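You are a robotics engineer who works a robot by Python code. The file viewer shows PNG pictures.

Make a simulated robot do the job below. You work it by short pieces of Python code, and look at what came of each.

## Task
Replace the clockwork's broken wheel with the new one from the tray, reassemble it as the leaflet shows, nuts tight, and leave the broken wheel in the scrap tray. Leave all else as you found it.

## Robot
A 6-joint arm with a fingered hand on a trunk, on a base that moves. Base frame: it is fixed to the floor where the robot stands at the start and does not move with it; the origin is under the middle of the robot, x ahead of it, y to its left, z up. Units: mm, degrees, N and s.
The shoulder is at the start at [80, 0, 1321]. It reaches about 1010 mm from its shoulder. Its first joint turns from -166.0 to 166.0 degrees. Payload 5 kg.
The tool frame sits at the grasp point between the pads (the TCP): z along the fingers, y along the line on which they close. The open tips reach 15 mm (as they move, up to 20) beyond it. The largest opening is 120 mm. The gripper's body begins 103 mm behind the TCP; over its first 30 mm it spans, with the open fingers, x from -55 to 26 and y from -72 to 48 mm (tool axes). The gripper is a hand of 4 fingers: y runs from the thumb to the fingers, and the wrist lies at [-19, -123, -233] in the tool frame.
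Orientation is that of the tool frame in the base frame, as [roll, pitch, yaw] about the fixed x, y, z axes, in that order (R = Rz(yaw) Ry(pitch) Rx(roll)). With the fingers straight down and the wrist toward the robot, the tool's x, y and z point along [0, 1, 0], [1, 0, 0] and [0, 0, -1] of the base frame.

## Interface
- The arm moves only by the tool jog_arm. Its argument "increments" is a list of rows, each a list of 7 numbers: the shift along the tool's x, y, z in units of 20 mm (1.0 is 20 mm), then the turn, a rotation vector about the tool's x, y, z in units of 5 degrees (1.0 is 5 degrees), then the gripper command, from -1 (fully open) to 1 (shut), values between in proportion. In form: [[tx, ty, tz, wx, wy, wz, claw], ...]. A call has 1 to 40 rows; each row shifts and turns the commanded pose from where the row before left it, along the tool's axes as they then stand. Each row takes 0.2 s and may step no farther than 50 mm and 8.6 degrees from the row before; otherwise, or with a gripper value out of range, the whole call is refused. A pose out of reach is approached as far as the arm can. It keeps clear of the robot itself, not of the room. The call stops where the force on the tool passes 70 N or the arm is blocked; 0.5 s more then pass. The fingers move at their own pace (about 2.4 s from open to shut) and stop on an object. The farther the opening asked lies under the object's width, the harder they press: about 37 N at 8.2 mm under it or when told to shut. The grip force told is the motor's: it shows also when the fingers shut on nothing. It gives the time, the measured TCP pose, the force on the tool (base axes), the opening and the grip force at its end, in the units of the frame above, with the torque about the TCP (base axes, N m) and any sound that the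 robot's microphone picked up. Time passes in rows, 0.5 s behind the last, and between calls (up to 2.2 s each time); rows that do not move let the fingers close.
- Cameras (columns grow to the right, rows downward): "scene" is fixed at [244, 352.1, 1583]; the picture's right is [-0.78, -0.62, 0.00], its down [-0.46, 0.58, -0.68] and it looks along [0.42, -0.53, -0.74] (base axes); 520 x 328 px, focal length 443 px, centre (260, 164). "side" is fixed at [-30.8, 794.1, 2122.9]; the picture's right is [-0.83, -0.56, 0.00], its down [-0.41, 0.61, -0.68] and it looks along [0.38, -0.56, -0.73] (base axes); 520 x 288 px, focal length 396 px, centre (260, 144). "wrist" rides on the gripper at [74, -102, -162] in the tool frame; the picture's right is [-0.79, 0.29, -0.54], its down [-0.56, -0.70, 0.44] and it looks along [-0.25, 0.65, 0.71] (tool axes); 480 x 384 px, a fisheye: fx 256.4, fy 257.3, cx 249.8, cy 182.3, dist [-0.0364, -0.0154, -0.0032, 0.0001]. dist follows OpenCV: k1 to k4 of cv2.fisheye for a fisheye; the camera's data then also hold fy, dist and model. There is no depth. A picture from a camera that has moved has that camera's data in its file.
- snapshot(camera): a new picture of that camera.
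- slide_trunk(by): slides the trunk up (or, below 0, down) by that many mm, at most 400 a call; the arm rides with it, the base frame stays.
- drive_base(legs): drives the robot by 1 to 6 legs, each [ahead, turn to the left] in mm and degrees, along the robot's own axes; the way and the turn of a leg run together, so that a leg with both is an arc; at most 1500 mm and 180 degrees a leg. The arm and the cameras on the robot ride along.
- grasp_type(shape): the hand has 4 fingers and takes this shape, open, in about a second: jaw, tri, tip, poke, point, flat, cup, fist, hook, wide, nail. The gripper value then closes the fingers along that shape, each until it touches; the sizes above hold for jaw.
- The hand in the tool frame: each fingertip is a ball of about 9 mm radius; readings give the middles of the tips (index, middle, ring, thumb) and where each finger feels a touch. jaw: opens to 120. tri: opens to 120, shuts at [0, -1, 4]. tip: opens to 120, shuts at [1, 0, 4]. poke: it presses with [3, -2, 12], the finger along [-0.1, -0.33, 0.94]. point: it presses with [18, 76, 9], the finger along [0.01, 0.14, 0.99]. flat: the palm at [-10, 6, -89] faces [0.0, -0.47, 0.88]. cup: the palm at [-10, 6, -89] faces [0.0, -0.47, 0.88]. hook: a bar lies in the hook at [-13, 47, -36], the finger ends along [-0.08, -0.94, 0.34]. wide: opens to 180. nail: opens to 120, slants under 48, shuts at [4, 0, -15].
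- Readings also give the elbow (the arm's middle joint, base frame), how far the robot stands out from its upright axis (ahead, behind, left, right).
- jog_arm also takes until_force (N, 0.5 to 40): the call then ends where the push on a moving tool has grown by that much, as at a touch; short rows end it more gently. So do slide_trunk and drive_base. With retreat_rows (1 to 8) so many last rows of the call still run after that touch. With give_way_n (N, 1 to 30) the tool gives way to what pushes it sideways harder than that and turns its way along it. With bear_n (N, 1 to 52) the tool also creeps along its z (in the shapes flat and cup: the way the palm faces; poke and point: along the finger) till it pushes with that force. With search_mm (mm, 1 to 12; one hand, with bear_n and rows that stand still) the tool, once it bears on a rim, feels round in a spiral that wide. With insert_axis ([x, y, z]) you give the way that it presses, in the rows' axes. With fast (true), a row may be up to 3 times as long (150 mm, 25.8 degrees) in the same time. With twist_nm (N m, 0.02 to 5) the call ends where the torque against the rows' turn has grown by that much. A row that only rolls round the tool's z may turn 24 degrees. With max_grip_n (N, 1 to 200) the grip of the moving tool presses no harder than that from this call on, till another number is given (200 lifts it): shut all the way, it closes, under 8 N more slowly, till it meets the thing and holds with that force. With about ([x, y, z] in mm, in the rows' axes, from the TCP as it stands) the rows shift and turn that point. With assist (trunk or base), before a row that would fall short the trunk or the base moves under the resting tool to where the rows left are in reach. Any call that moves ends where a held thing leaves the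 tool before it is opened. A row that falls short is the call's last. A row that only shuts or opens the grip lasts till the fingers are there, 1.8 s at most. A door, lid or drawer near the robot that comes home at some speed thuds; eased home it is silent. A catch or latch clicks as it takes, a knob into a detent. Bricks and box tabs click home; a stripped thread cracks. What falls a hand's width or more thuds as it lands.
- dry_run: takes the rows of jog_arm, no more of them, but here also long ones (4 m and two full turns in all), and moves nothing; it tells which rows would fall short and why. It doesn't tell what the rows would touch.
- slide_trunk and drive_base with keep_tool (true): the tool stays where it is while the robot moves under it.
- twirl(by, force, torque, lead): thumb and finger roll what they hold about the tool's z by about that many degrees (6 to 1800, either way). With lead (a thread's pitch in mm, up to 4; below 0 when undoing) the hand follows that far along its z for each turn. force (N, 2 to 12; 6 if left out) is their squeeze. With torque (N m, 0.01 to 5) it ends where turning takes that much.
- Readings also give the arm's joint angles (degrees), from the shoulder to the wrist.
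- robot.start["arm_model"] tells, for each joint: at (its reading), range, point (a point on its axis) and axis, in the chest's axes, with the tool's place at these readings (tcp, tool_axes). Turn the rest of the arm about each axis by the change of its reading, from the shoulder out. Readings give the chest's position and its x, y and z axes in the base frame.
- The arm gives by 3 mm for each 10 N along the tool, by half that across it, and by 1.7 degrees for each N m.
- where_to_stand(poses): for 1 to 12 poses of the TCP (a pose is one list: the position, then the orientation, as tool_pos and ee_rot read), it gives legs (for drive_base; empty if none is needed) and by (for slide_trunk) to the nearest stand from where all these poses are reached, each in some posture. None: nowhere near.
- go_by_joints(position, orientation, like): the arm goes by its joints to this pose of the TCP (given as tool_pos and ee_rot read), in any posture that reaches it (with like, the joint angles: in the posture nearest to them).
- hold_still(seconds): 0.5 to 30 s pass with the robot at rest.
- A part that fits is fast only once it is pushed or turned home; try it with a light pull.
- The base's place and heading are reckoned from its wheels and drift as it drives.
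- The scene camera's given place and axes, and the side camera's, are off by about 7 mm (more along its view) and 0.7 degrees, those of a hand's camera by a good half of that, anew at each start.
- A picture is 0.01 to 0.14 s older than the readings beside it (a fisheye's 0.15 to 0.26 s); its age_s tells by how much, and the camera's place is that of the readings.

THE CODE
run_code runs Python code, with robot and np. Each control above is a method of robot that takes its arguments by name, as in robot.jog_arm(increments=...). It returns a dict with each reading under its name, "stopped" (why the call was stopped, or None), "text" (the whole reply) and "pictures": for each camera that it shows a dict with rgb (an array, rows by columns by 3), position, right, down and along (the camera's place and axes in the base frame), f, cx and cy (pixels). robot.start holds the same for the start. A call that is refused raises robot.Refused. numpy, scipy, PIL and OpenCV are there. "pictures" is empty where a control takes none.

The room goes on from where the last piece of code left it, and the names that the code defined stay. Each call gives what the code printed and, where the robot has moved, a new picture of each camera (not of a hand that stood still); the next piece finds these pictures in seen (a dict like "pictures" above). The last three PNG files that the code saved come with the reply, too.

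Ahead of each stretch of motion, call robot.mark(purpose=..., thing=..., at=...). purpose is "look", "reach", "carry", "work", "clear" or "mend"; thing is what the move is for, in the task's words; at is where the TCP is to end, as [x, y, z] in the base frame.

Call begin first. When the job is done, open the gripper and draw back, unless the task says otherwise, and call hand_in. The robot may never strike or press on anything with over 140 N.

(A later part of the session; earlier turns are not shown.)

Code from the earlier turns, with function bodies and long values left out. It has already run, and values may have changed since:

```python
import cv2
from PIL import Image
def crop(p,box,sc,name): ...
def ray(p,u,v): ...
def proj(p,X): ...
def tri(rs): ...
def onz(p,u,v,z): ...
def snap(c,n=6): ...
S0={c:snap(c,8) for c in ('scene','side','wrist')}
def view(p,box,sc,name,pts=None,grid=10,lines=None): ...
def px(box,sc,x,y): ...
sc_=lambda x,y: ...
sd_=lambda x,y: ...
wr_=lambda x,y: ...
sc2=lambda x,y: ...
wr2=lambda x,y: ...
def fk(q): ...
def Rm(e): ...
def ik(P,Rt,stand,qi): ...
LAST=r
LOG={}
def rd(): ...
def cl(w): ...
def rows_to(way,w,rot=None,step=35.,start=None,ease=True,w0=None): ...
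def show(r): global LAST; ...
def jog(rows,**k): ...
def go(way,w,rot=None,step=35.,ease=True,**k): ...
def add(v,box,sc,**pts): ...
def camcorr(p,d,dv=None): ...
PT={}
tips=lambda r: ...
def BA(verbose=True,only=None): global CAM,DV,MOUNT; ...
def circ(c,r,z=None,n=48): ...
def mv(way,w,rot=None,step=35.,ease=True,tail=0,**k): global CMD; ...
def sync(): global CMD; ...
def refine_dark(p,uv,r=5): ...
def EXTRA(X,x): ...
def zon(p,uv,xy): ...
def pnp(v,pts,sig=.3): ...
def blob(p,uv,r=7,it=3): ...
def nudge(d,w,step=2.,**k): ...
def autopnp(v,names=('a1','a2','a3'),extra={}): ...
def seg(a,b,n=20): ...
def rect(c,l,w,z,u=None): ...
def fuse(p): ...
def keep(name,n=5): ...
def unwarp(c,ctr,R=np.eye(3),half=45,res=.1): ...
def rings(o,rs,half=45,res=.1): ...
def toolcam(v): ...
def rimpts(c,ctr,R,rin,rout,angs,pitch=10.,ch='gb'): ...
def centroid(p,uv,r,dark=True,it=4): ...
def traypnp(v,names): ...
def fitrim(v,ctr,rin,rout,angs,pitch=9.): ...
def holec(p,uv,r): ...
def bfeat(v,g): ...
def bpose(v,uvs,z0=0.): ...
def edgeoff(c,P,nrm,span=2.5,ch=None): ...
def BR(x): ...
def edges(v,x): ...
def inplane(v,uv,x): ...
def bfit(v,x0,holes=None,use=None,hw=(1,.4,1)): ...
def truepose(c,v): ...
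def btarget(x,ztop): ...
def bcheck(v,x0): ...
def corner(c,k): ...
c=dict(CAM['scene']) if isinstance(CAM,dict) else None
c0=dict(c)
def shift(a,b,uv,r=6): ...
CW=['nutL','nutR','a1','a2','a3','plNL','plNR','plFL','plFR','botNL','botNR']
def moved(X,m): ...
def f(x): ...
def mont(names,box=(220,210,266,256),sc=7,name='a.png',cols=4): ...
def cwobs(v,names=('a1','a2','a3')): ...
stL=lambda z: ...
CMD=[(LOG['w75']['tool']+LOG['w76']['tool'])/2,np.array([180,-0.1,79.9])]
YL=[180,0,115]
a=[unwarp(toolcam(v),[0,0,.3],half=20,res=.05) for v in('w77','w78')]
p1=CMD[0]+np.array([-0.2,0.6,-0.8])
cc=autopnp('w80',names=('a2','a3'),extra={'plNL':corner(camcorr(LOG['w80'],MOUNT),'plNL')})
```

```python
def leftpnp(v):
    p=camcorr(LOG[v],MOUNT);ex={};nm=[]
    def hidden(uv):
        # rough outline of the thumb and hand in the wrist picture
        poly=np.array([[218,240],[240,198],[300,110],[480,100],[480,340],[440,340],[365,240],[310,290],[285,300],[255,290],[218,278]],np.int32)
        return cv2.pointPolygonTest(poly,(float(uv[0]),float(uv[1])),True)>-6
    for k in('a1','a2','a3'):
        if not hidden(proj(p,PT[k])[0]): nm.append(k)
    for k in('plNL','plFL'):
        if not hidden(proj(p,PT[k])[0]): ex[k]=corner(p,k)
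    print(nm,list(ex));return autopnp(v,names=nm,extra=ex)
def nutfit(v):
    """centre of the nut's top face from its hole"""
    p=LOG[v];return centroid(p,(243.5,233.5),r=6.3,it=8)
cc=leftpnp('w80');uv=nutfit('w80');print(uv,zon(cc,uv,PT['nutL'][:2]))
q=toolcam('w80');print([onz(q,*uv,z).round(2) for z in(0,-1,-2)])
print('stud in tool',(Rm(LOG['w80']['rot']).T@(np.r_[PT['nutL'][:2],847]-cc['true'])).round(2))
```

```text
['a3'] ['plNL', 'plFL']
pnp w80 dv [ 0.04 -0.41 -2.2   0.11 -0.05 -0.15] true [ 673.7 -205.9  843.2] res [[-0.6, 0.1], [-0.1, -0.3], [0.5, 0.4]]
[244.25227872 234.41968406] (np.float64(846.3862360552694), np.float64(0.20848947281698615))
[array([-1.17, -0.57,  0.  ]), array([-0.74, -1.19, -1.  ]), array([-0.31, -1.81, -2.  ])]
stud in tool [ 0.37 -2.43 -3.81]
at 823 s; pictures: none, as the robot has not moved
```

```python
jog([[-0.04,-0.06,0,0,0,0,1]])
r=show(robot.twirl(by=540,force=8,lead=0.6,torque=0.15))
keep('w81');cc=leftpnp('w81');print(LOG['w81']['tool'],LOG['w81']['rot'])
uv=nutfit('w81');print(uv,zon(cc,uv,PT['nutL'][:2]))
view(cc,(190,200,280,290),10,'b.png',lines=[proj(cc,circ(PT['nutL'],r_,845)) for r_ in(3.2,12.4)]+[proj(cc,circ(PT['nutL'],5.5,776.3))],pts=[uv])
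```

```text
time: 823.7 | tool_pos: [672.8, -206.0, 845.8] | ee_rot: [180.0, -0.1, 65.0] | wrist_force: [0.0, -1.6, 1.7] | ft_torque: [-0.06, -0.04, 0.03] | width: 21.9 | finger_force: 7.1 | fingertips: [[2.7, 16.6, 5.0], [-11.0, -2.7, -69.1], [-33.1, -5.1, -76.8], [0.1, -20.5, 3.1]] | touch: [[0.6, 11.6, 5.3], -, -, [0.2, -12.8, 2.7]] | joint angles: [11.3, -0.1, 0.0, 125.2, -0.5, -88.0, 1.1] | joints allow a turn about the tool's z of: [70.0, -80.0]
time: 851.9 | tool_pos: [671.9, -204.7, 843.4] | ee_rot: [-179.8, -0.2, 65.1] | wrist_force: [-0.7, -0.6, -0.9] | ft_torque: [0.0, 0.04, -0.04] | width: 23.9 | finger_force: 0.0 | fingertips: [[9.7, 20.4, 5.1], [-10.8, -3.1, -61.7], [-32.8, -7.3, -70.0], [-9.3, -23.4, 2.3]] | joint angles: [11.2, -0.2, 0.0, 125.2, -0.5, -88.1, 1.1] | fingers rolled: 539.0 | strokes: 14
['a3'] ['plNL', 'plFL']
pnp w81 dv [ 0.46 -0.44 -0.94  0.05 -0.04 -0.08] true [ 672.8 -204.7  842.5] res [[-0.4, -0.1], [-0.1, -0.3], [0.5, 0.4]]
[ 672.33751734 -204.25422871  843.41596776] [-179.88276787   -0.25019827   65.05788917]
[244.35602747 233.6406667 ] (np.float64(844.2511472239574), np.float64(0.13017019783708159))
at 852 s; pictures: scene, wrist, side, b.png
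```

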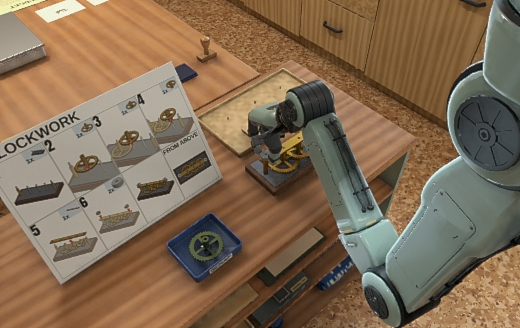

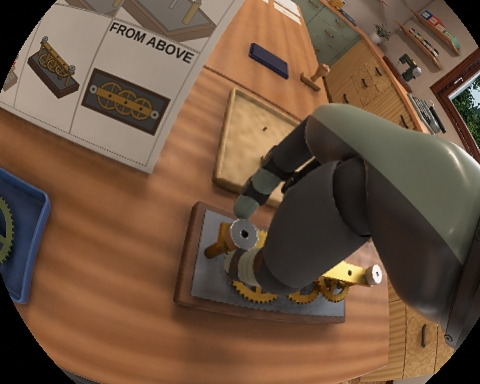

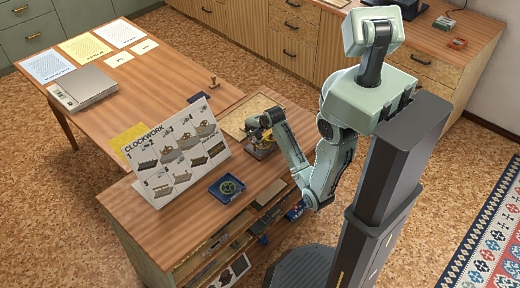

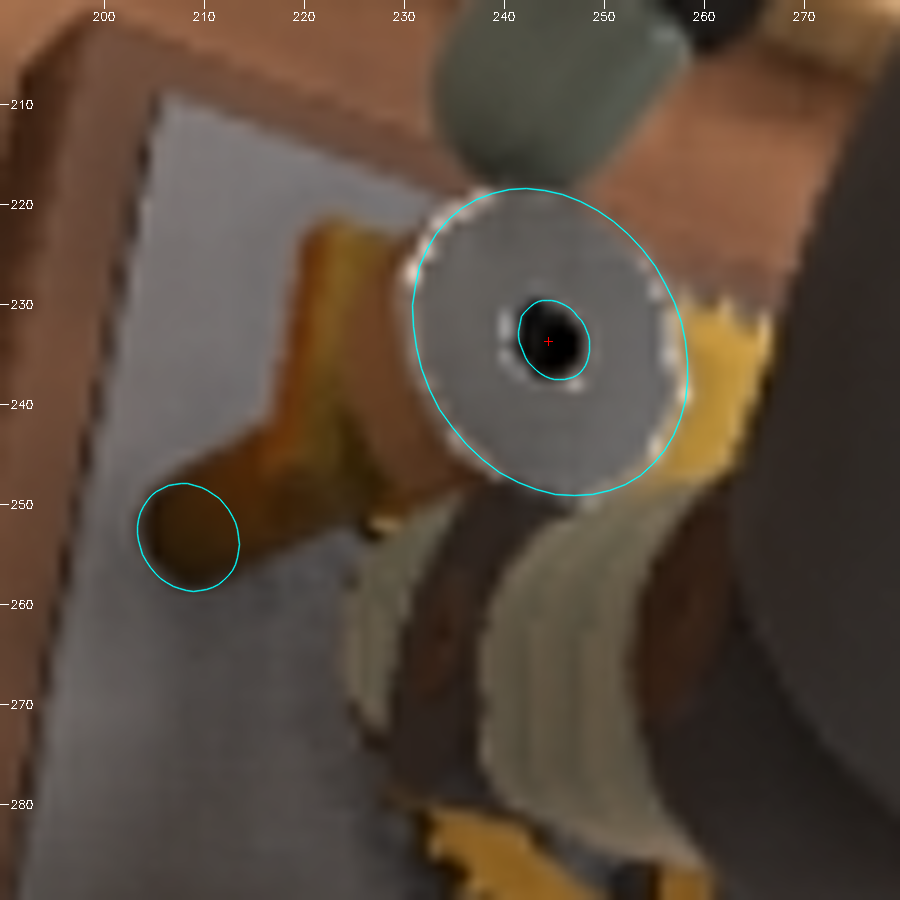

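```python
r=show(robot.twirl(by=430,force=8,lead=0.1,torque=0.1))
keep('w82');cc=leftpnp('w82');print(LOG['w82']['tool'],LOG['w82']['rot'])
uv=nutfit('w82');print(uv,zon(cc,uv,PT['nutL'][:2]))
view(cc,(190,200,280,290),10,'b.png',lines=[proj(cc,circ(PT['nutL'],r_,842.1)) for r_ in(3.2,12.4)]+[proj(cc,circ(PT['nutL'],5.5,776.3))],pts=[uv])
mont(['w14','w80','w81','w82'],cols=4,sc=8)
```

```text
time: 876.7 | tool_pos: [672.2, -204.9, 843.3] | ee_rot: [-179.8, -0.2, 65.1] | wrist_force: [0.2, 0.4, 0.7] | mean force: [-0.66, 0.31, 0.4] | ft_torque: [0.01, 0.02, 0.02] | width: 25.0 | finger_force: 0.1 | fingertips: [[6.4, 21.7, 4.4], [-11.2, -3.2, -60.2], [-32.8, -7.3, -70.0], [-5.9, -23.5, 3.1]] | joint angles: [11.3, -0.2, 0.0, 125.1, -0.5, -88.0, 1.1] | fingers rolled: 430.0 | strokes: 11
['a3'] ['plNL', 'plFL']
pnp w82 dv [ 0.37 -0.59 -0.96  0.05 -0.04 -0.12] true [ 673.  -205.1  842.3] res [[-0.3, 0.0], [-0.1, -0.5], [0.4, 0.4]]
[ 672.6536295  -204.51169464  843.27697907] [-179.88998199   -0.25150373   65.05583609]
[243.57459249 234.22195132] (np.float64(843.4606068021191), np.float64(0.01140242772995131))
at 877 s; pictures: scene, wrist, side, b.png, a.png
```

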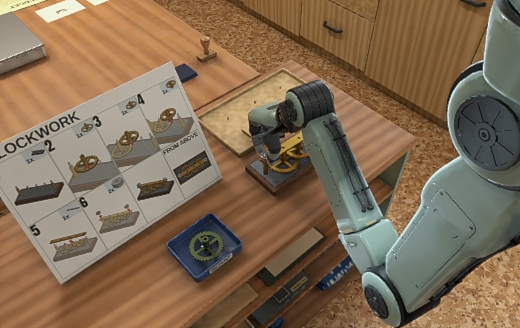

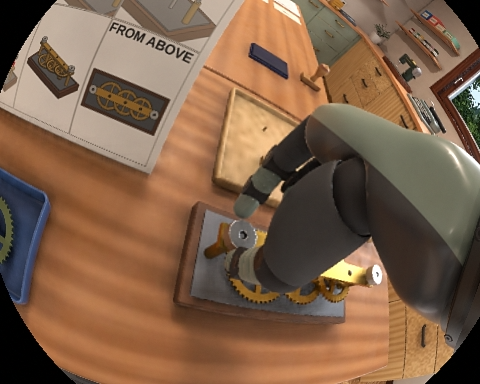

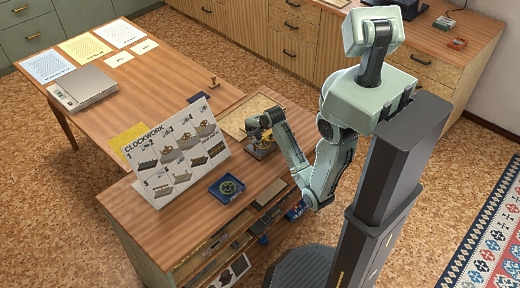

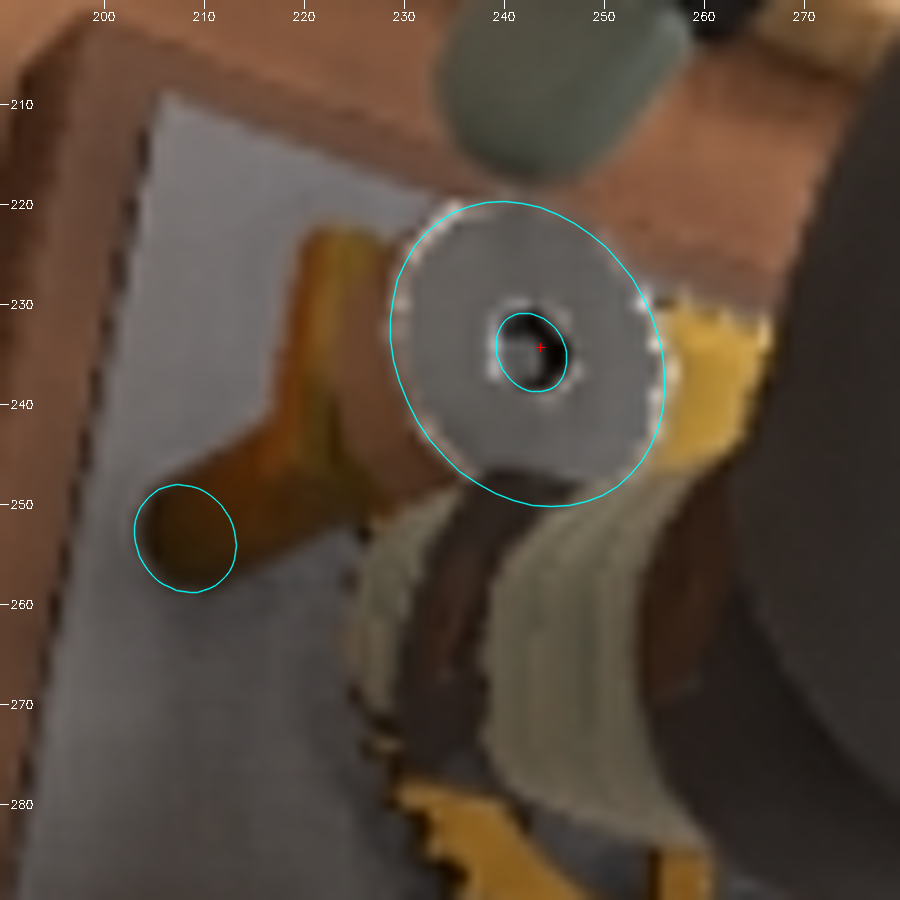

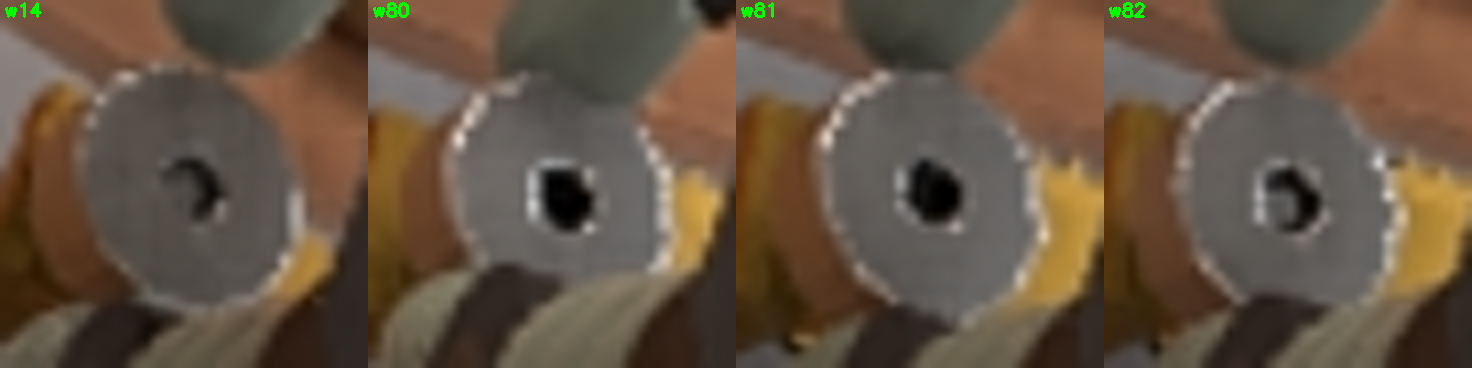

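```python
def rimfit(v,uv0=(243,234),z=0.):
    q=toolcam(v);c0_=onz(q,*uv0,z);return q,c0_
ims=[]
for v,uv0 in(('w14',(243.6,233.2)),('w4',(243.6,232.5)),('w73',(242.5,233.5)),('w82',(242.7,234.7)),('w81',(244.3,233.6))):
    q,c0_=rimfit(v,uv0);o=unwarp(q,c0_,half=6,res=.04).astype(float);o=np.clip((o-10)*1.7,0,255).astype(np.uint8);o=np.ascontiguousarray(o);cv2.putText(o,v,(4,16),0,.6,(0,255,0),2);ims.append(rings(o,[3.2],6,.04))
Image.fromarray(np.hstack(ims)).save('a.png')
```

```text
at 877 s; pictures: a.png
```

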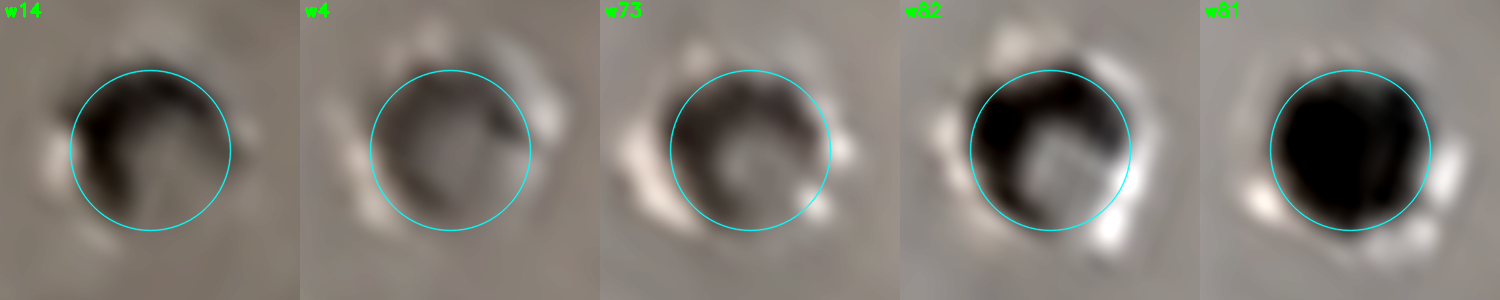

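```python
q=toolcam('w82');print([onz(q,242.8,234.7,z).round(2) for z in(0,.5,1)])
robot.mark(purpose="work",thing="left nut",at=[671.9,-204.6,843.5])
rows=[[0,-0.02,-0.01,0,0,-w_,cl(31)] for w_ in(1.2,2.6)]+[[0,0,0,0,0,-w_,cl(31)] for w_ in(2.8,2.2,1.2)]
jog(rows+[[0,0,0,0,0,0,cl(31)]])
keep('w83');cc=autopnp('w83');print(LOG['w83']['tool'],LOG['w83']['rot'])
print('stud in tool',(Rm(LOG['w83']['rot']).T@(np.r_[PT['nutL'][:2],842.3]-cc['true'])).round(2))
view(cc,(190,200,280,290),10,'b.png',lines=[proj(cc,circ(PT['nutL'],r_,842.1)) for r_ in(3.2,12.4)]+[proj(cc,circ(PT['nutL'],5.5,776.3))])
```

```text
[array([-0.11, -1.49,  0.  ]), array([-0.32, -1.19,  0.5 ]), array([-0.53, -0.88,  1.  ])]
time: 878.2 | tool_pos: [670.3, -204.6, 844.3] | ee_rot: [179.7, -0.1, 115.2] | wrist_force: [1.3, -0.1, -0.6] | ft_torque: [0.0, -0.01, -0.04] | width: 29.9 | finger_force: 0.0 | fingertips: [[0.6, 24.3, 4.1], [-10.9, -4.3, -55.8], [-33.0, -8.0, -64.6], [0.4, -24.2, 3.6]] | joint angles: [24.0, 8.5, 0.0, 114.5, 32.9, -101.3, -48.7] | joints allow a turn about the tool's z of: [120.0, -30.0]
pnp w83 dv [-0.71 -0.01 -0.86 -0.01  0.01  0.08] true [ 670.5 -205.3  843.8] res [[-0.7, 1.7], [0.3, -1.0]]
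[ 671.25731717 -205.25769489  844.62734731] [ 1.79712879e+02 -1.30534807e-01  1.15215208e+02]
stud in tool [0.15 1.29 1.47]
at 878 s; pictures: scene, wrist, side, b.png
```

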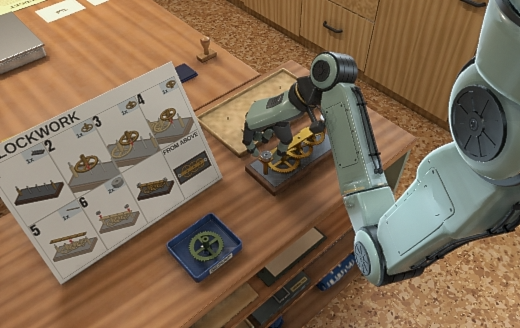

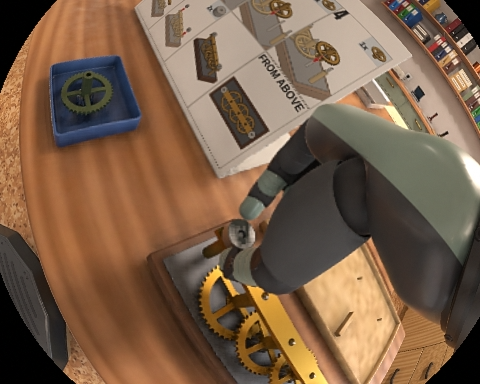

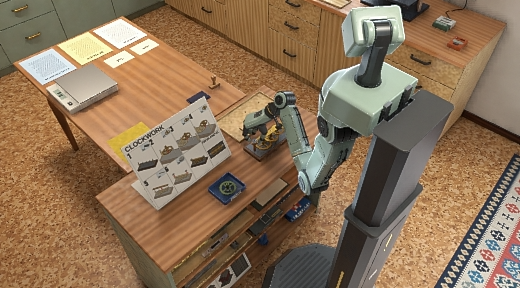

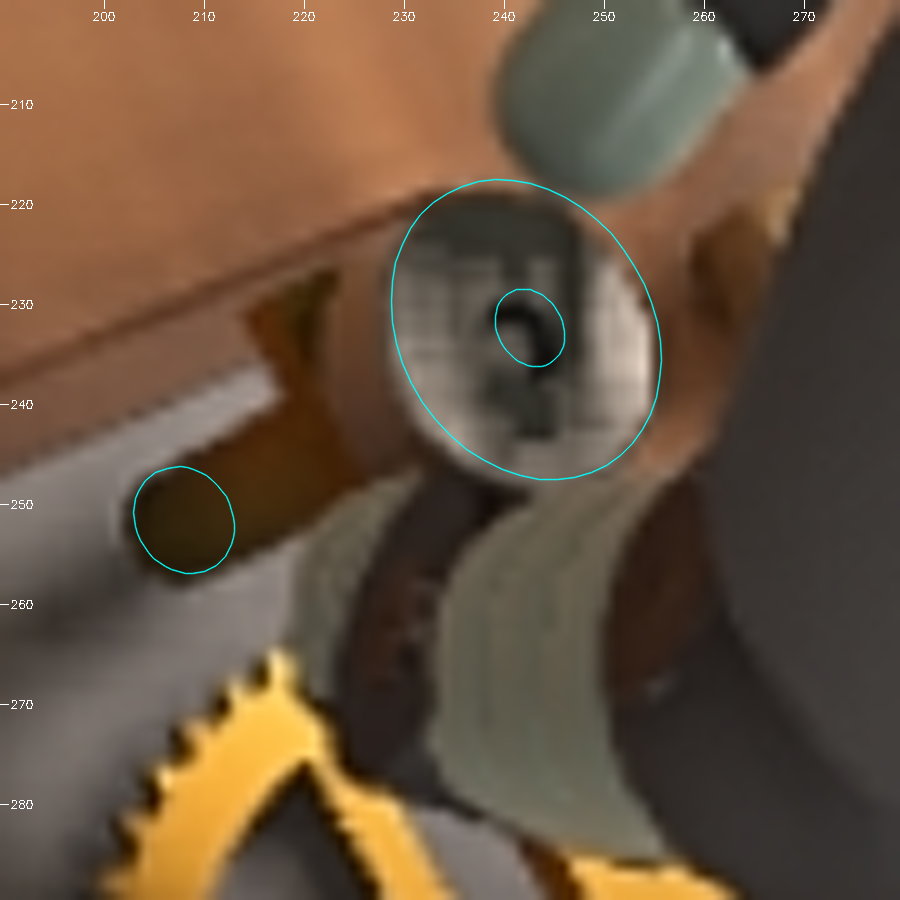

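```python
print(onz(toolcam('w83'),241.4,233.6,2.0).round(2))
r=jog([[0,0,0.03,0,0,0,1]]+[[0,0,0,0,0,0,1]]*2,max_grip_n=14)
if r['finger_force']>9:
    r=jog([[0,0,0,0,0,1.0,1]]*22,twist_nm=0.2,about=[0.2,0.1,0])
keep('w84');print(LOG['w84']['tool'],LOG['w84']['rot'])
mont(['w14','w72','w82','w84'],cols=4,sc=8)
```

```text
[ 0.48 -0.1   2.  ]
time: 879.9 | tool_pos: [671.3, -203.9, 843.4] | ee_rot: [179.8, -0.1, 115.1] | wrist_force: [0.3, 0.0, -0.2] | mean force: [0.9, 0.25, 0.51] | ft_torque: [-0.02, 0.04, 0.04] | width: 20.5 | finger_force: 14.3 | fingertips: [[0.9, 17.5, 5.3], [-10.9, -4.7, -66.8], [-33.0, -6.6, -75.0], [0.6, -19.8, 3.2]] | touch: [[0.4, 12.0, 4.9], -, -, [0.3, -12.5, 4.0]] | joint angles: [23.9, 8.5, 0.0, 114.5, 32.8, -101.3, -48.6] | joints allow a turn about the tool's z of: [120.0, -30.0]
time: 885.9 | tool_pos: [672.3, -204.0, 843.8] | ee_rot: [-179.9, -0.1, 22.4] | wrist_force: [1.0, -0.2, -0.4] | ft_torque: [0.02, 0.0, 0.2] | width: 18.2 | finger_force: 14.1 | fingertips: [[0.9, 17.5, 5.3], [-10.6, -2.7, -69.1], [-32.7, -4.5, -76.7], [-1.1, -19.0, 3.0]] | touch: [[-0.1, 12.5, 5.2], -, -, [-0.4, -12.8, 4.0]] | joint angles: [-2.6, 4.0, 0.0, 120.3, -31.1, -100.5, 45.4] | joints allow a turn about the tool's z of: [20.0, -120.0] | stopped in row 20: the torque grew by the amount asked; the commanded pose is now the measured one
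[ 672.66606972 -203.62467915  844.34395932] [ 1.79997575e+02 -1.17766829e-01  2.24345904e+01]
at 886 s; pictures: scene, wrist, side, a.png
```

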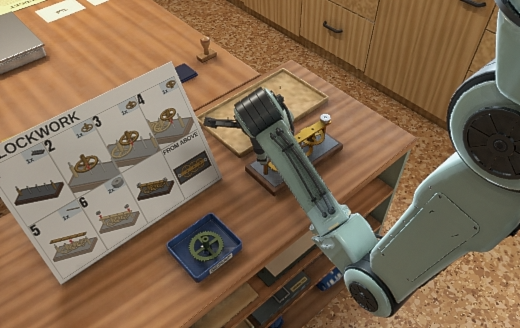

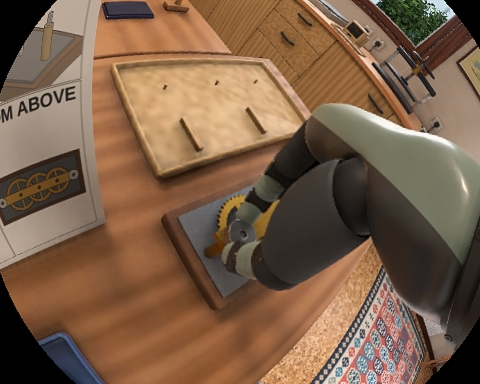

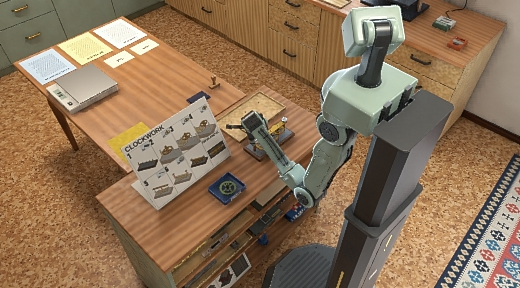

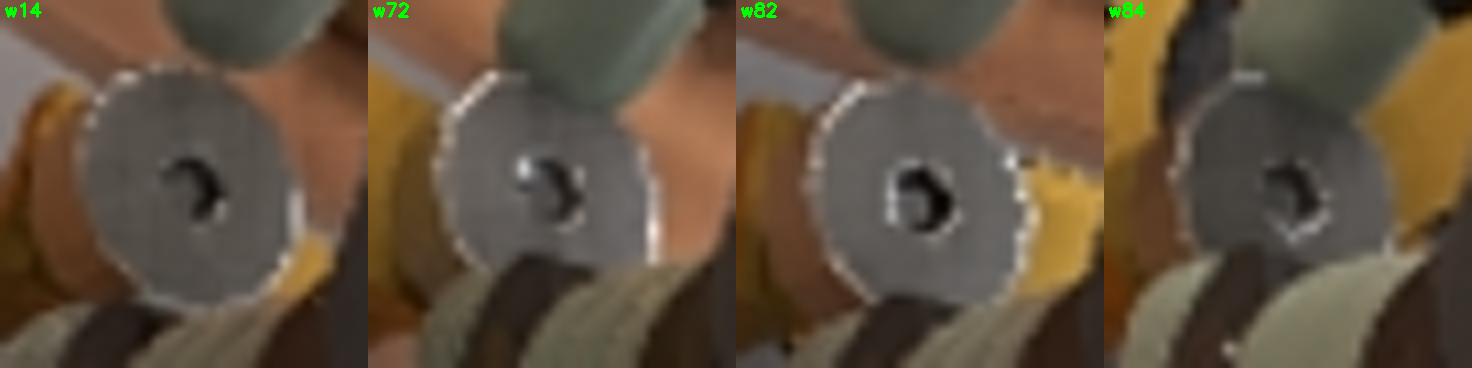

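```python
t0=LAST['ft_torque'][2];y0_=LAST['ee_rot'][2]
r=jog([[0,0,0,0,0,0.25,1]]*10+[[0,0,0,0,0,0,1]]*2,twist_nm=0.06,about=[0.0,0.0,0])
print('turned',y0_-r['ee_rot'][2],'torque',t0,'->',r['ft_torque'][2])
keep('w85');print(LOG['w85']['tool'],LOG['w85']['rot'])
mont(['w84','w85'],cols=2,sc=14,box=(216,206,272,262))
```

```text
time: 888.7 | tool_pos: [674.8, -205.0, 844.3] | ee_rot: [180.0, -0.3, 9.8] | wrist_force: [6.5, 0.1, 0.5] | mean force: [5.53, 0.32, -0.3] | ft_torque: [0.09, -0.02, 0.07] | width: 17.4 | finger_force: 14.3 | fingertips: [[2.1, 16.6, 5.1], [-10.6, -2.7, -69.1], [-32.7, -4.5, -76.7], [2.3, -18.2, 3.7]] | touch: [[-1.3, 10.8, 4.7], -, -, [-0.3, -12.1, 5.5]] | joint angles: [-5.0, 7.0, 0.0, 116.6, -36.9, -106.7, 56.5] | joints allow a turn about the tool's z of: [10.0, -130.0]
turned 12.599999999999998 torque 0.2 -> 0.07
[ 675.11289945 -204.30399047  844.69649492] [179.90451296  -0.27528101   9.81512238]
at 889 s; pictures: scene, wrist, side, a.png
```

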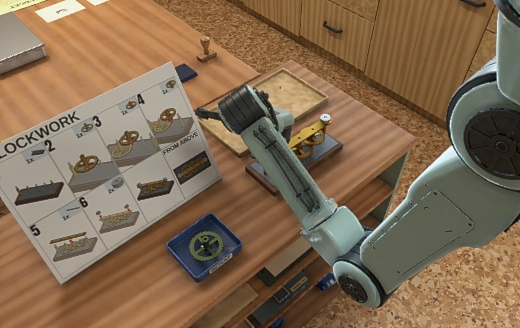

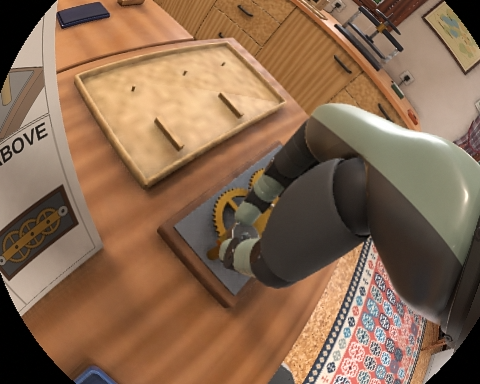

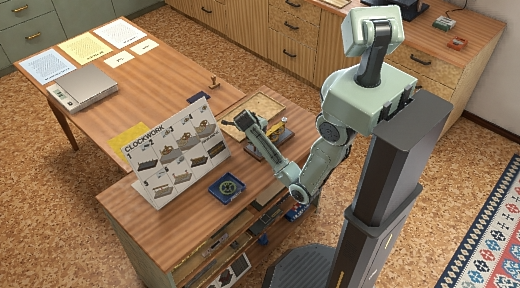

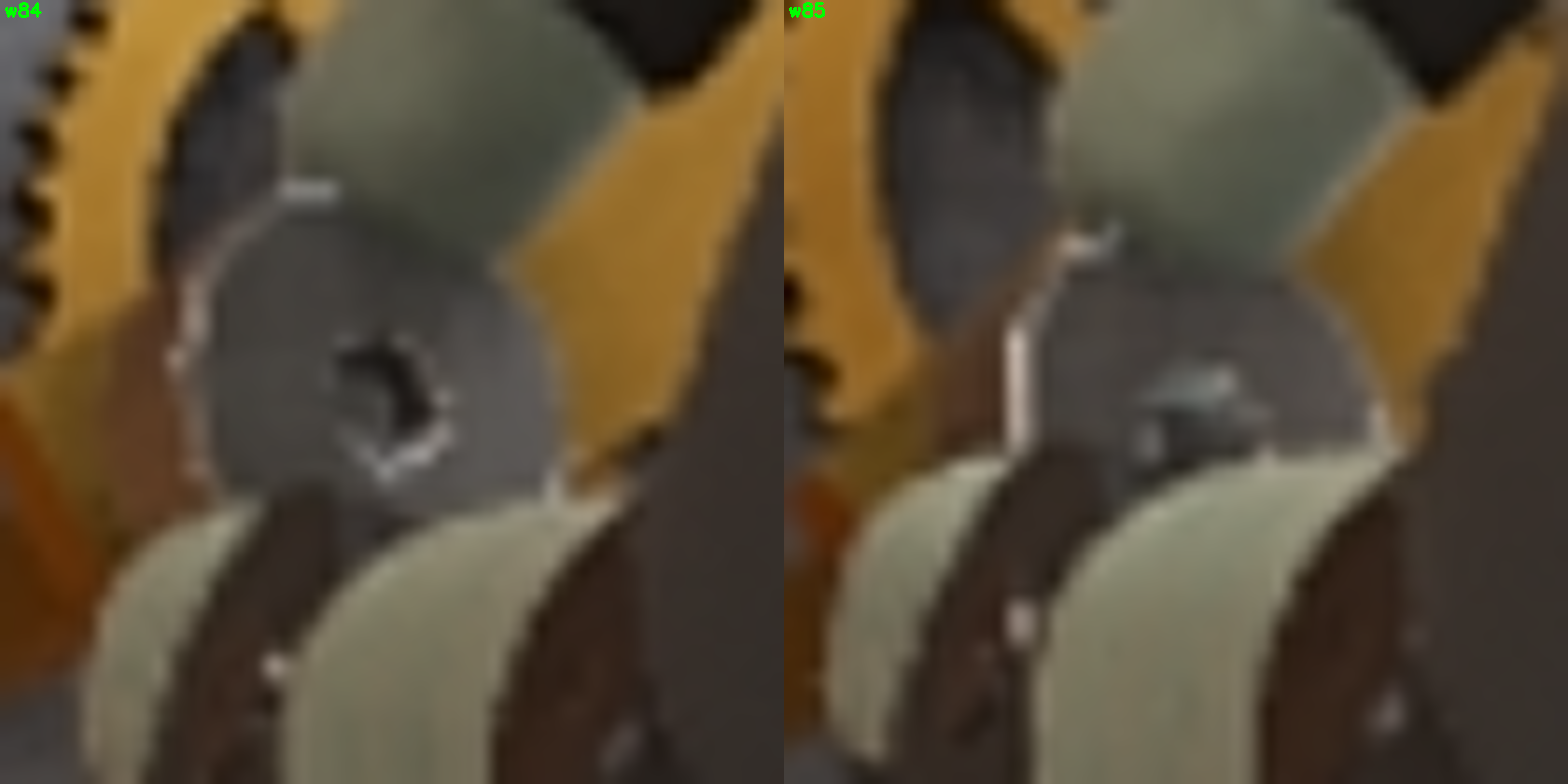

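```python
print([l for l in LAST['text'].split('\n') if 'sound' in l or 'heard' in l])
robot.mark(purpose='clear',thing='left nut',at=[600.0,-330.0,960.0])
jog([[0,0,0,0,0,0,cl(40)]])
keep('w86');print(LOG['w86']['tool'],LOG['w86']['rot'])
mont(['w14','w73','w86'],cols=3,sc=10,box=(216,206,272,262))
sc=snap('scene',6);c['rgb']=sc['rgb'];view(c,(235,100,350,200),8,'c.png',pts=proj(c,np.array([PT[k] for k in CW])))
CMD=[LOG['w86']['tool'].copy(),np.array([180,-0.2,LOG['w86']['rot'][2]])]
x0,y0=CMD[0][:2]
rowsA=rows_to([[x0,y0,866]],70,rot=CMD[1],step=9,start=CMD,ease=False)
rowsB=rows_to([[x0-6,y0-8,892],[640,-262,935],[600,-330,960]],120,rot=[180,0,70],step=26,start=[np.array([x0,y0,866.]),CMD[1]])
print(robot.dry_run(increments=rowsA+rowsB)['text'])
```

```text
[]
time: 891.5 | tool_pos: [675.2, -205.0, 844.6] | ee_rot: [180.0, -0.3, 9.8] | wrist_force: [1.1, 0.1, -0.1] | mean force: [0.41, 0.3, 0.15] | ft_torque: [-0.05, -0.03, 0.0] | width: 39.2 | finger_force: 0.0 | fingertips: [[0.3, 29.0, 4.9], [-10.5, -6.4, -58.6], [-33.4, -7.4, -65.6], [1.1, -31.7, 3.4]] | joint angles: [-5.0, 7.2, 0.0, 116.3, -36.9, -106.7, 56.6] | joints allow a turn about the tool's z of: [10.0, -130.0]
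[ 675.72175998 -204.17189607  844.5728569 ] [179.90611914  -0.25239388   9.82701907]
every row is in reach
fingertips at the last pose, as now bent (base frame): [[624.0, -340.0, 954.0], [587.0, -338.0, 1017.0], [578.0, -358.0, 1025.0], [568.0, -319.0, 956.0]]
at 892 s; pictures: scene, wrist, side, a.png, c.png
```

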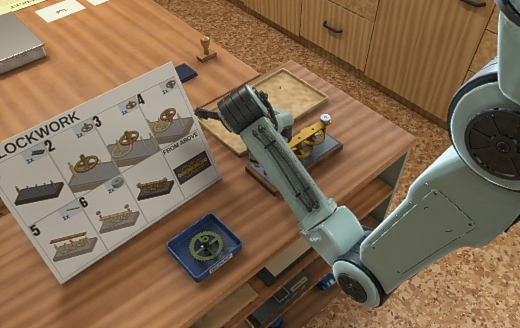

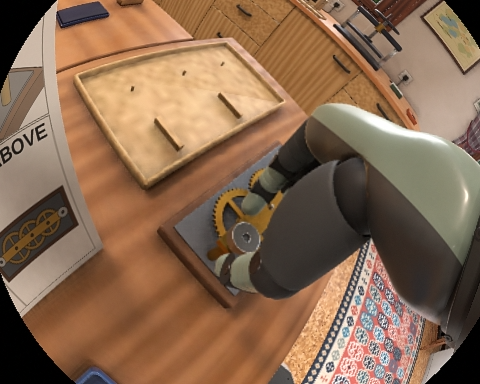

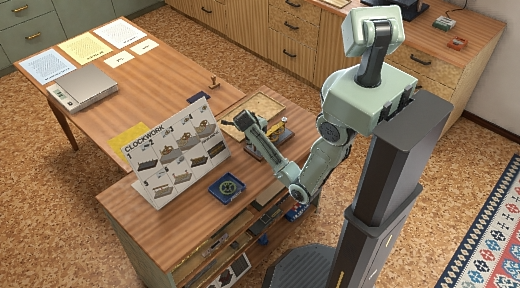

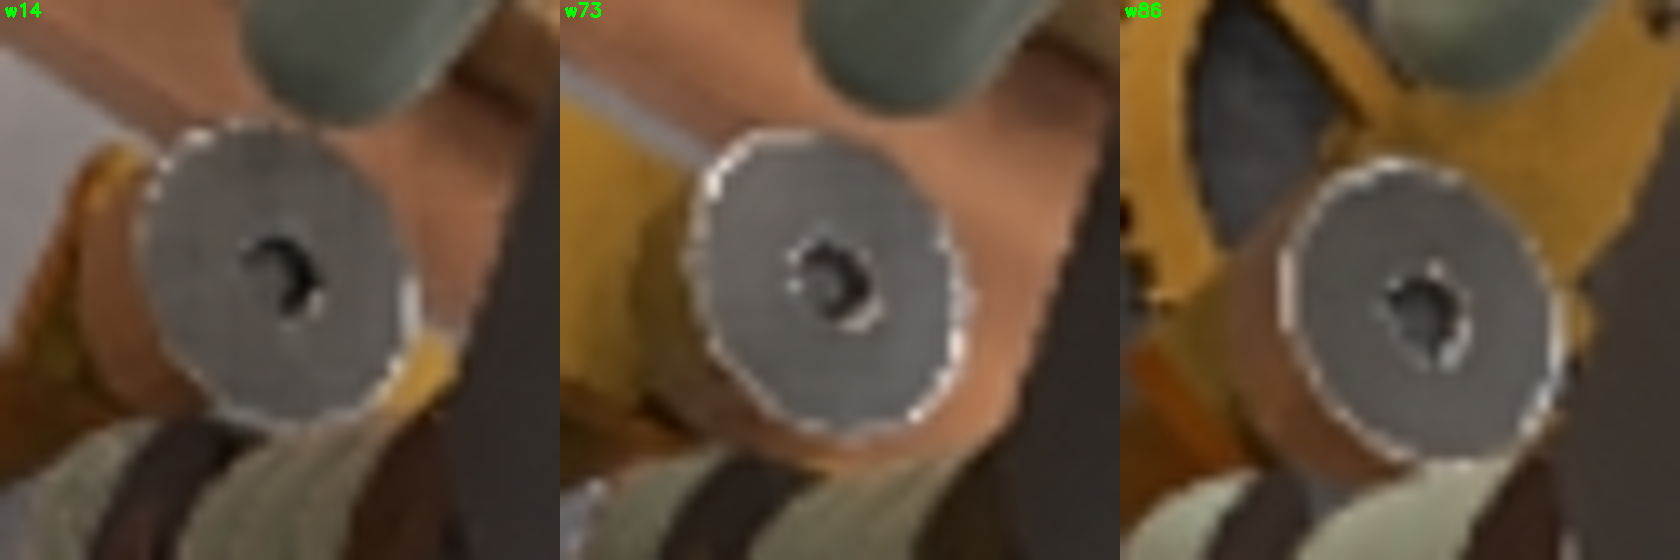

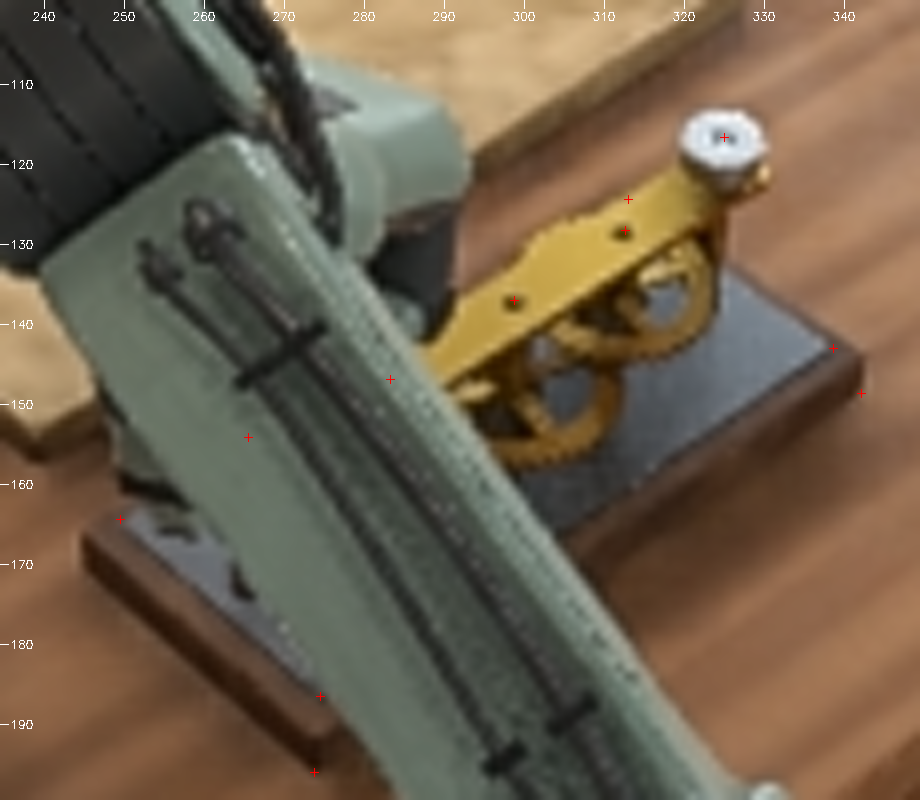

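```python
rowsA=rows_to([[x0,y0,868]],44,rot=CMD[1],step=8,start=CMD,ease=False)
rowsB=rows_to([[x0-4,y0-6,892],[640,-262,935],[600,-330,960]],120,rot=[180,0,70],step=26,start=[np.array([x0,y0,868.]),CMD[1]])
r=jog(rowsA+rowsB,max_grip_n=200)
keep('w87');cc=camcorr(LOG['w87'],MOUNT)
sc=snap('scene',6);c['rgb']=sc['rgb']
view(c,(235,100,350,200),8,'a.png');view(c0,(235,100,350,200),8,'b.png')
view(cc,(0,100,330,384),3,'c.png',grid=20)
```

```text
time: 895.2 | tool_pos: [596.5, -329.4, 958.1] | ee_rot: [180.0, 0.0, 69.7] | wrist_force: [-1.0, -0.8, -0.6] | ft_torque: [0.01, -0.01, -0.02] | width: 113.3 | finger_force: 0.1 | fingertips: [[0.2, 66.9, 3.9], [-12.3, -4.5, -54.8], [-32.3, -9.2, -65.7], [-0.5, -70.8, 1.8]] | joint angles: [36.9, 13.3, 0.0, 132.4, 18.4, -111.3, -17.1] | joints allow a turn about the tool's z of: [50.0, -20.0]
at 896 s; pictures: scene, wrist, side, a.png, b.png, c.png
```

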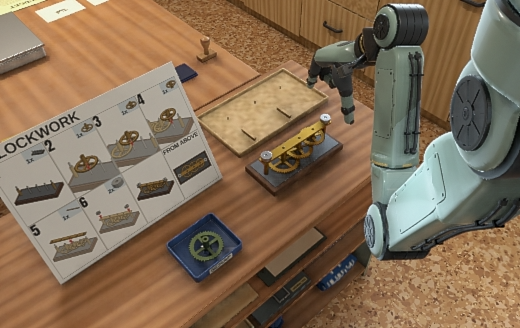

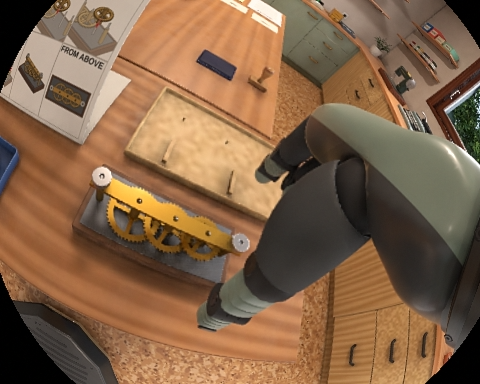

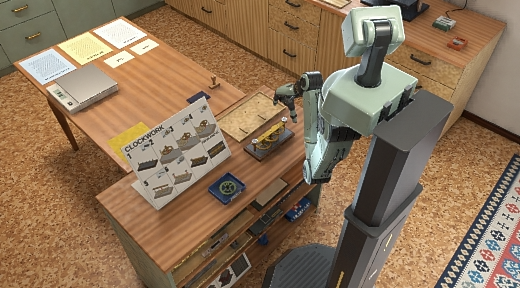

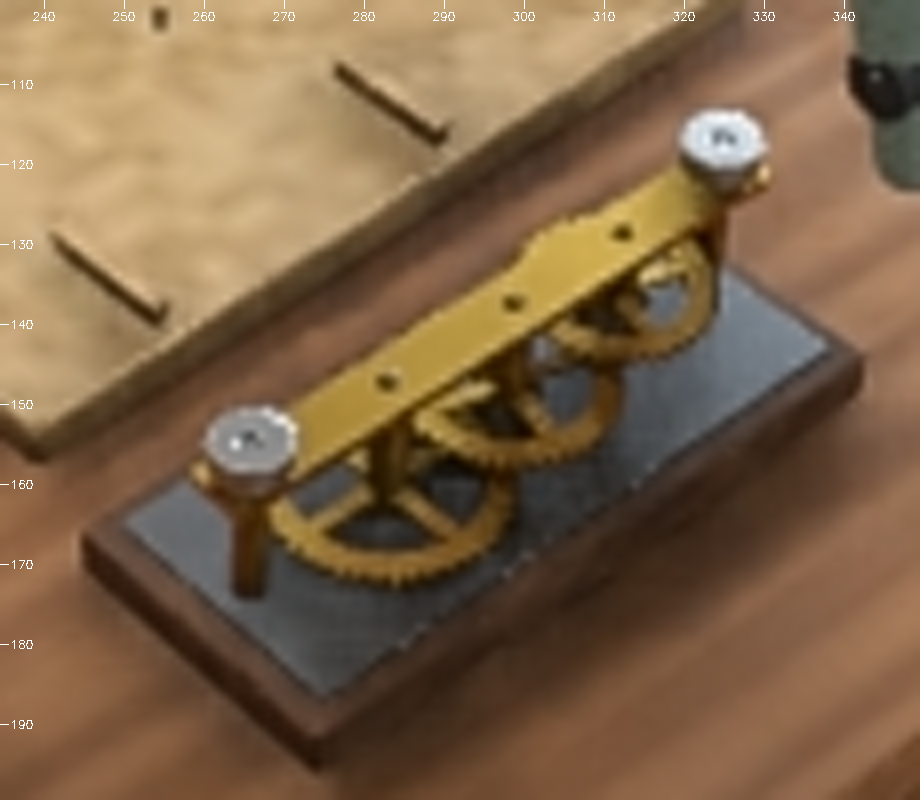

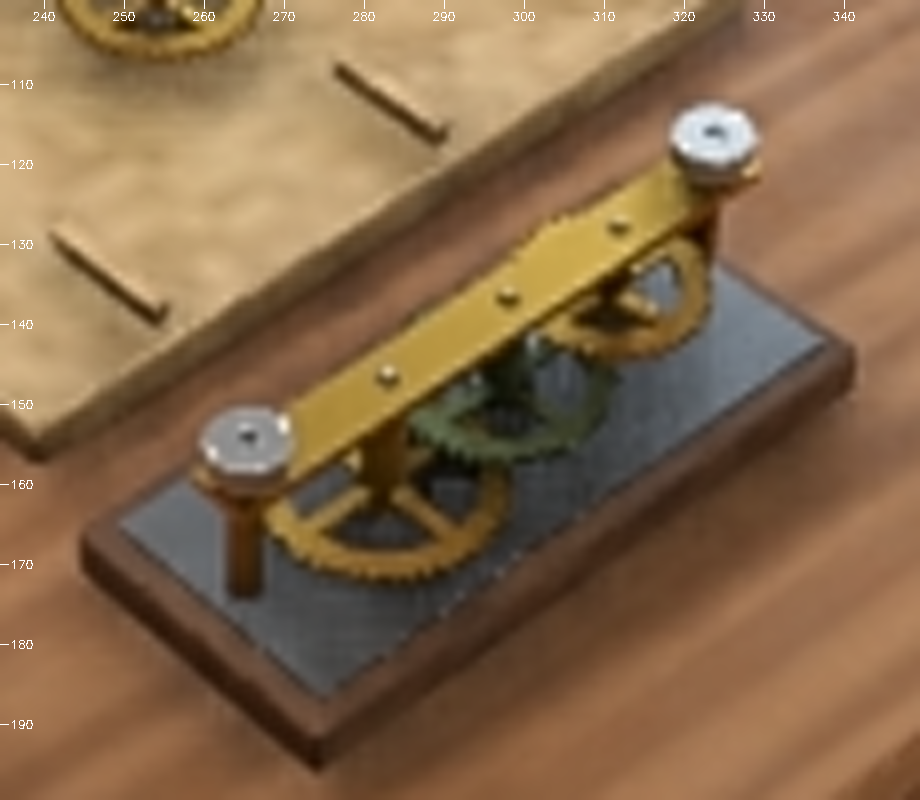

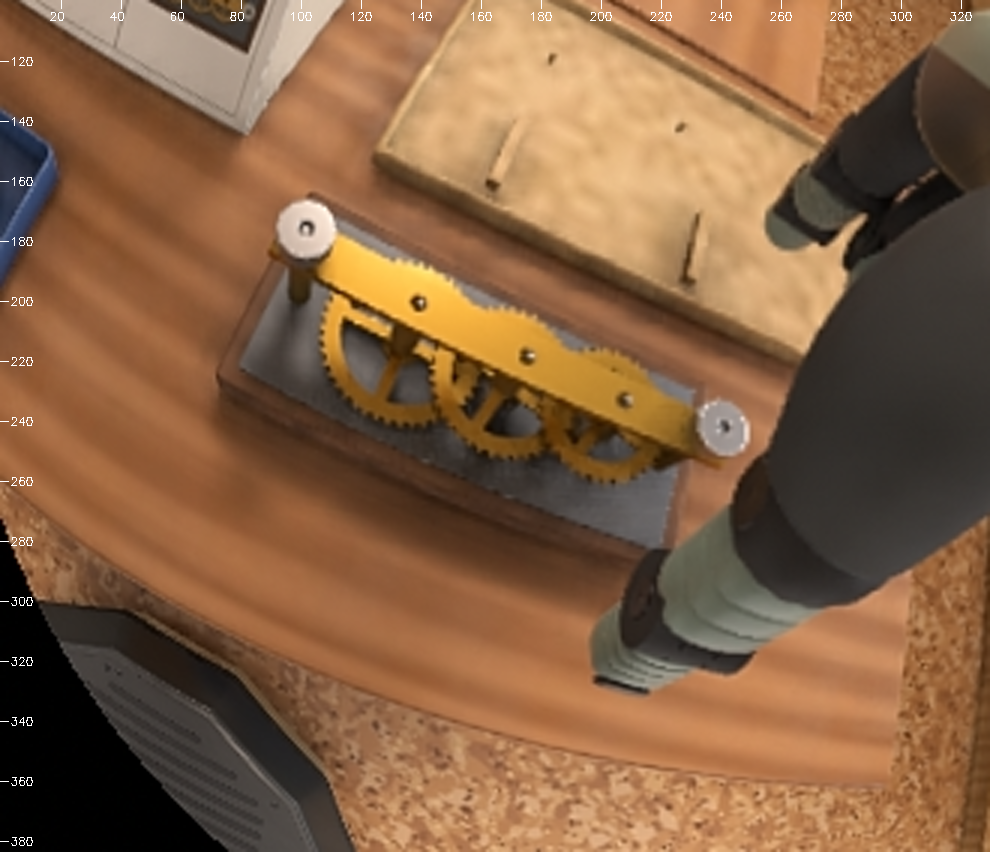

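```python
cq=autopnp('w87')
for k in('nutL','nutR'):
    uv=centroid(cq,proj(cq,PT[k])[0],r=4.6,it=6);print(k,uv.round(1),proj(cq,PT[k]).round(1),np.round(zon(cq,uv,PT[k][:2]),2))
for nm,uv_,r_ in(('nutL',(265.5,154.5),6),('pilL foot',(265,172),4),('nutR',(324,116.5),6),('a3',(312,128),3),('plNR',(337,144),4),('leaflet',(120,190),8),('scrap tray',(236,247),6),('parts tray',(239,154),5),('stamp',(206,48),8),('pad',(185,74),6)):
    d,e=shift(S0['scene']['rgb'],sc['rgb'],uv_,r=r_);print(nm,d.round(2),round(e,1))
sd=snap('side',6)
Image.fromarray(np.vstack([cv2.resize(np.ascontiguousarray(x),None,fx=2,fy=2,interpolation=cv2.INTER_CUBIC) for x in(S0['scene']['rgb'],sc['rgb'])])).save('a.png')
Image.fromarray(np.vstack([cv2.resize(np.ascontiguousarray(x),None,fx=2,fy=2,interpolation=cv2.INTER_CUBIC) for x in(S0['side']['rgb'],sd['rgb'])])).save('b.png')
view(camcorr(LOG['w77'],MOUNT),(150,0,400,190),5,'c.png',grid=0)
```

```text
pnp w87 dv [ 0.16 -0.65  0.24 -0.07 -0.03 -0.03] true [ 596.7 -329.4  959. ] res [[0.1, -0.0], [0.0, -0.0], [0.1, -0.0]]
nutL [102.1 175.1] [[101.5 175. ]] [8.4174e+02 7.9000e-01]
nutR [241.3 241.6] [[240.4 242.3]] [8.4467e+02 3.1000e-01]
nutL [ 0.39 -0.08] 14.5
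pilL foot [0.62 0.02] 5.7
nutR [1.2  0.49] 13.7
a3 [0.56 0.65] 12.9
plNR [0.96 0.7 ] 6.1
leaflet [0. 0.] 0.7
scrap tray [ 0.05 -0.01] 3.7
parts tray [-0.07 -0.05] 3.5
stamp [0.01 0.01] 1.2
pad [-0.02  0.01] 1.1
at 899 s; pictures: a.png, b.png, c.png
```

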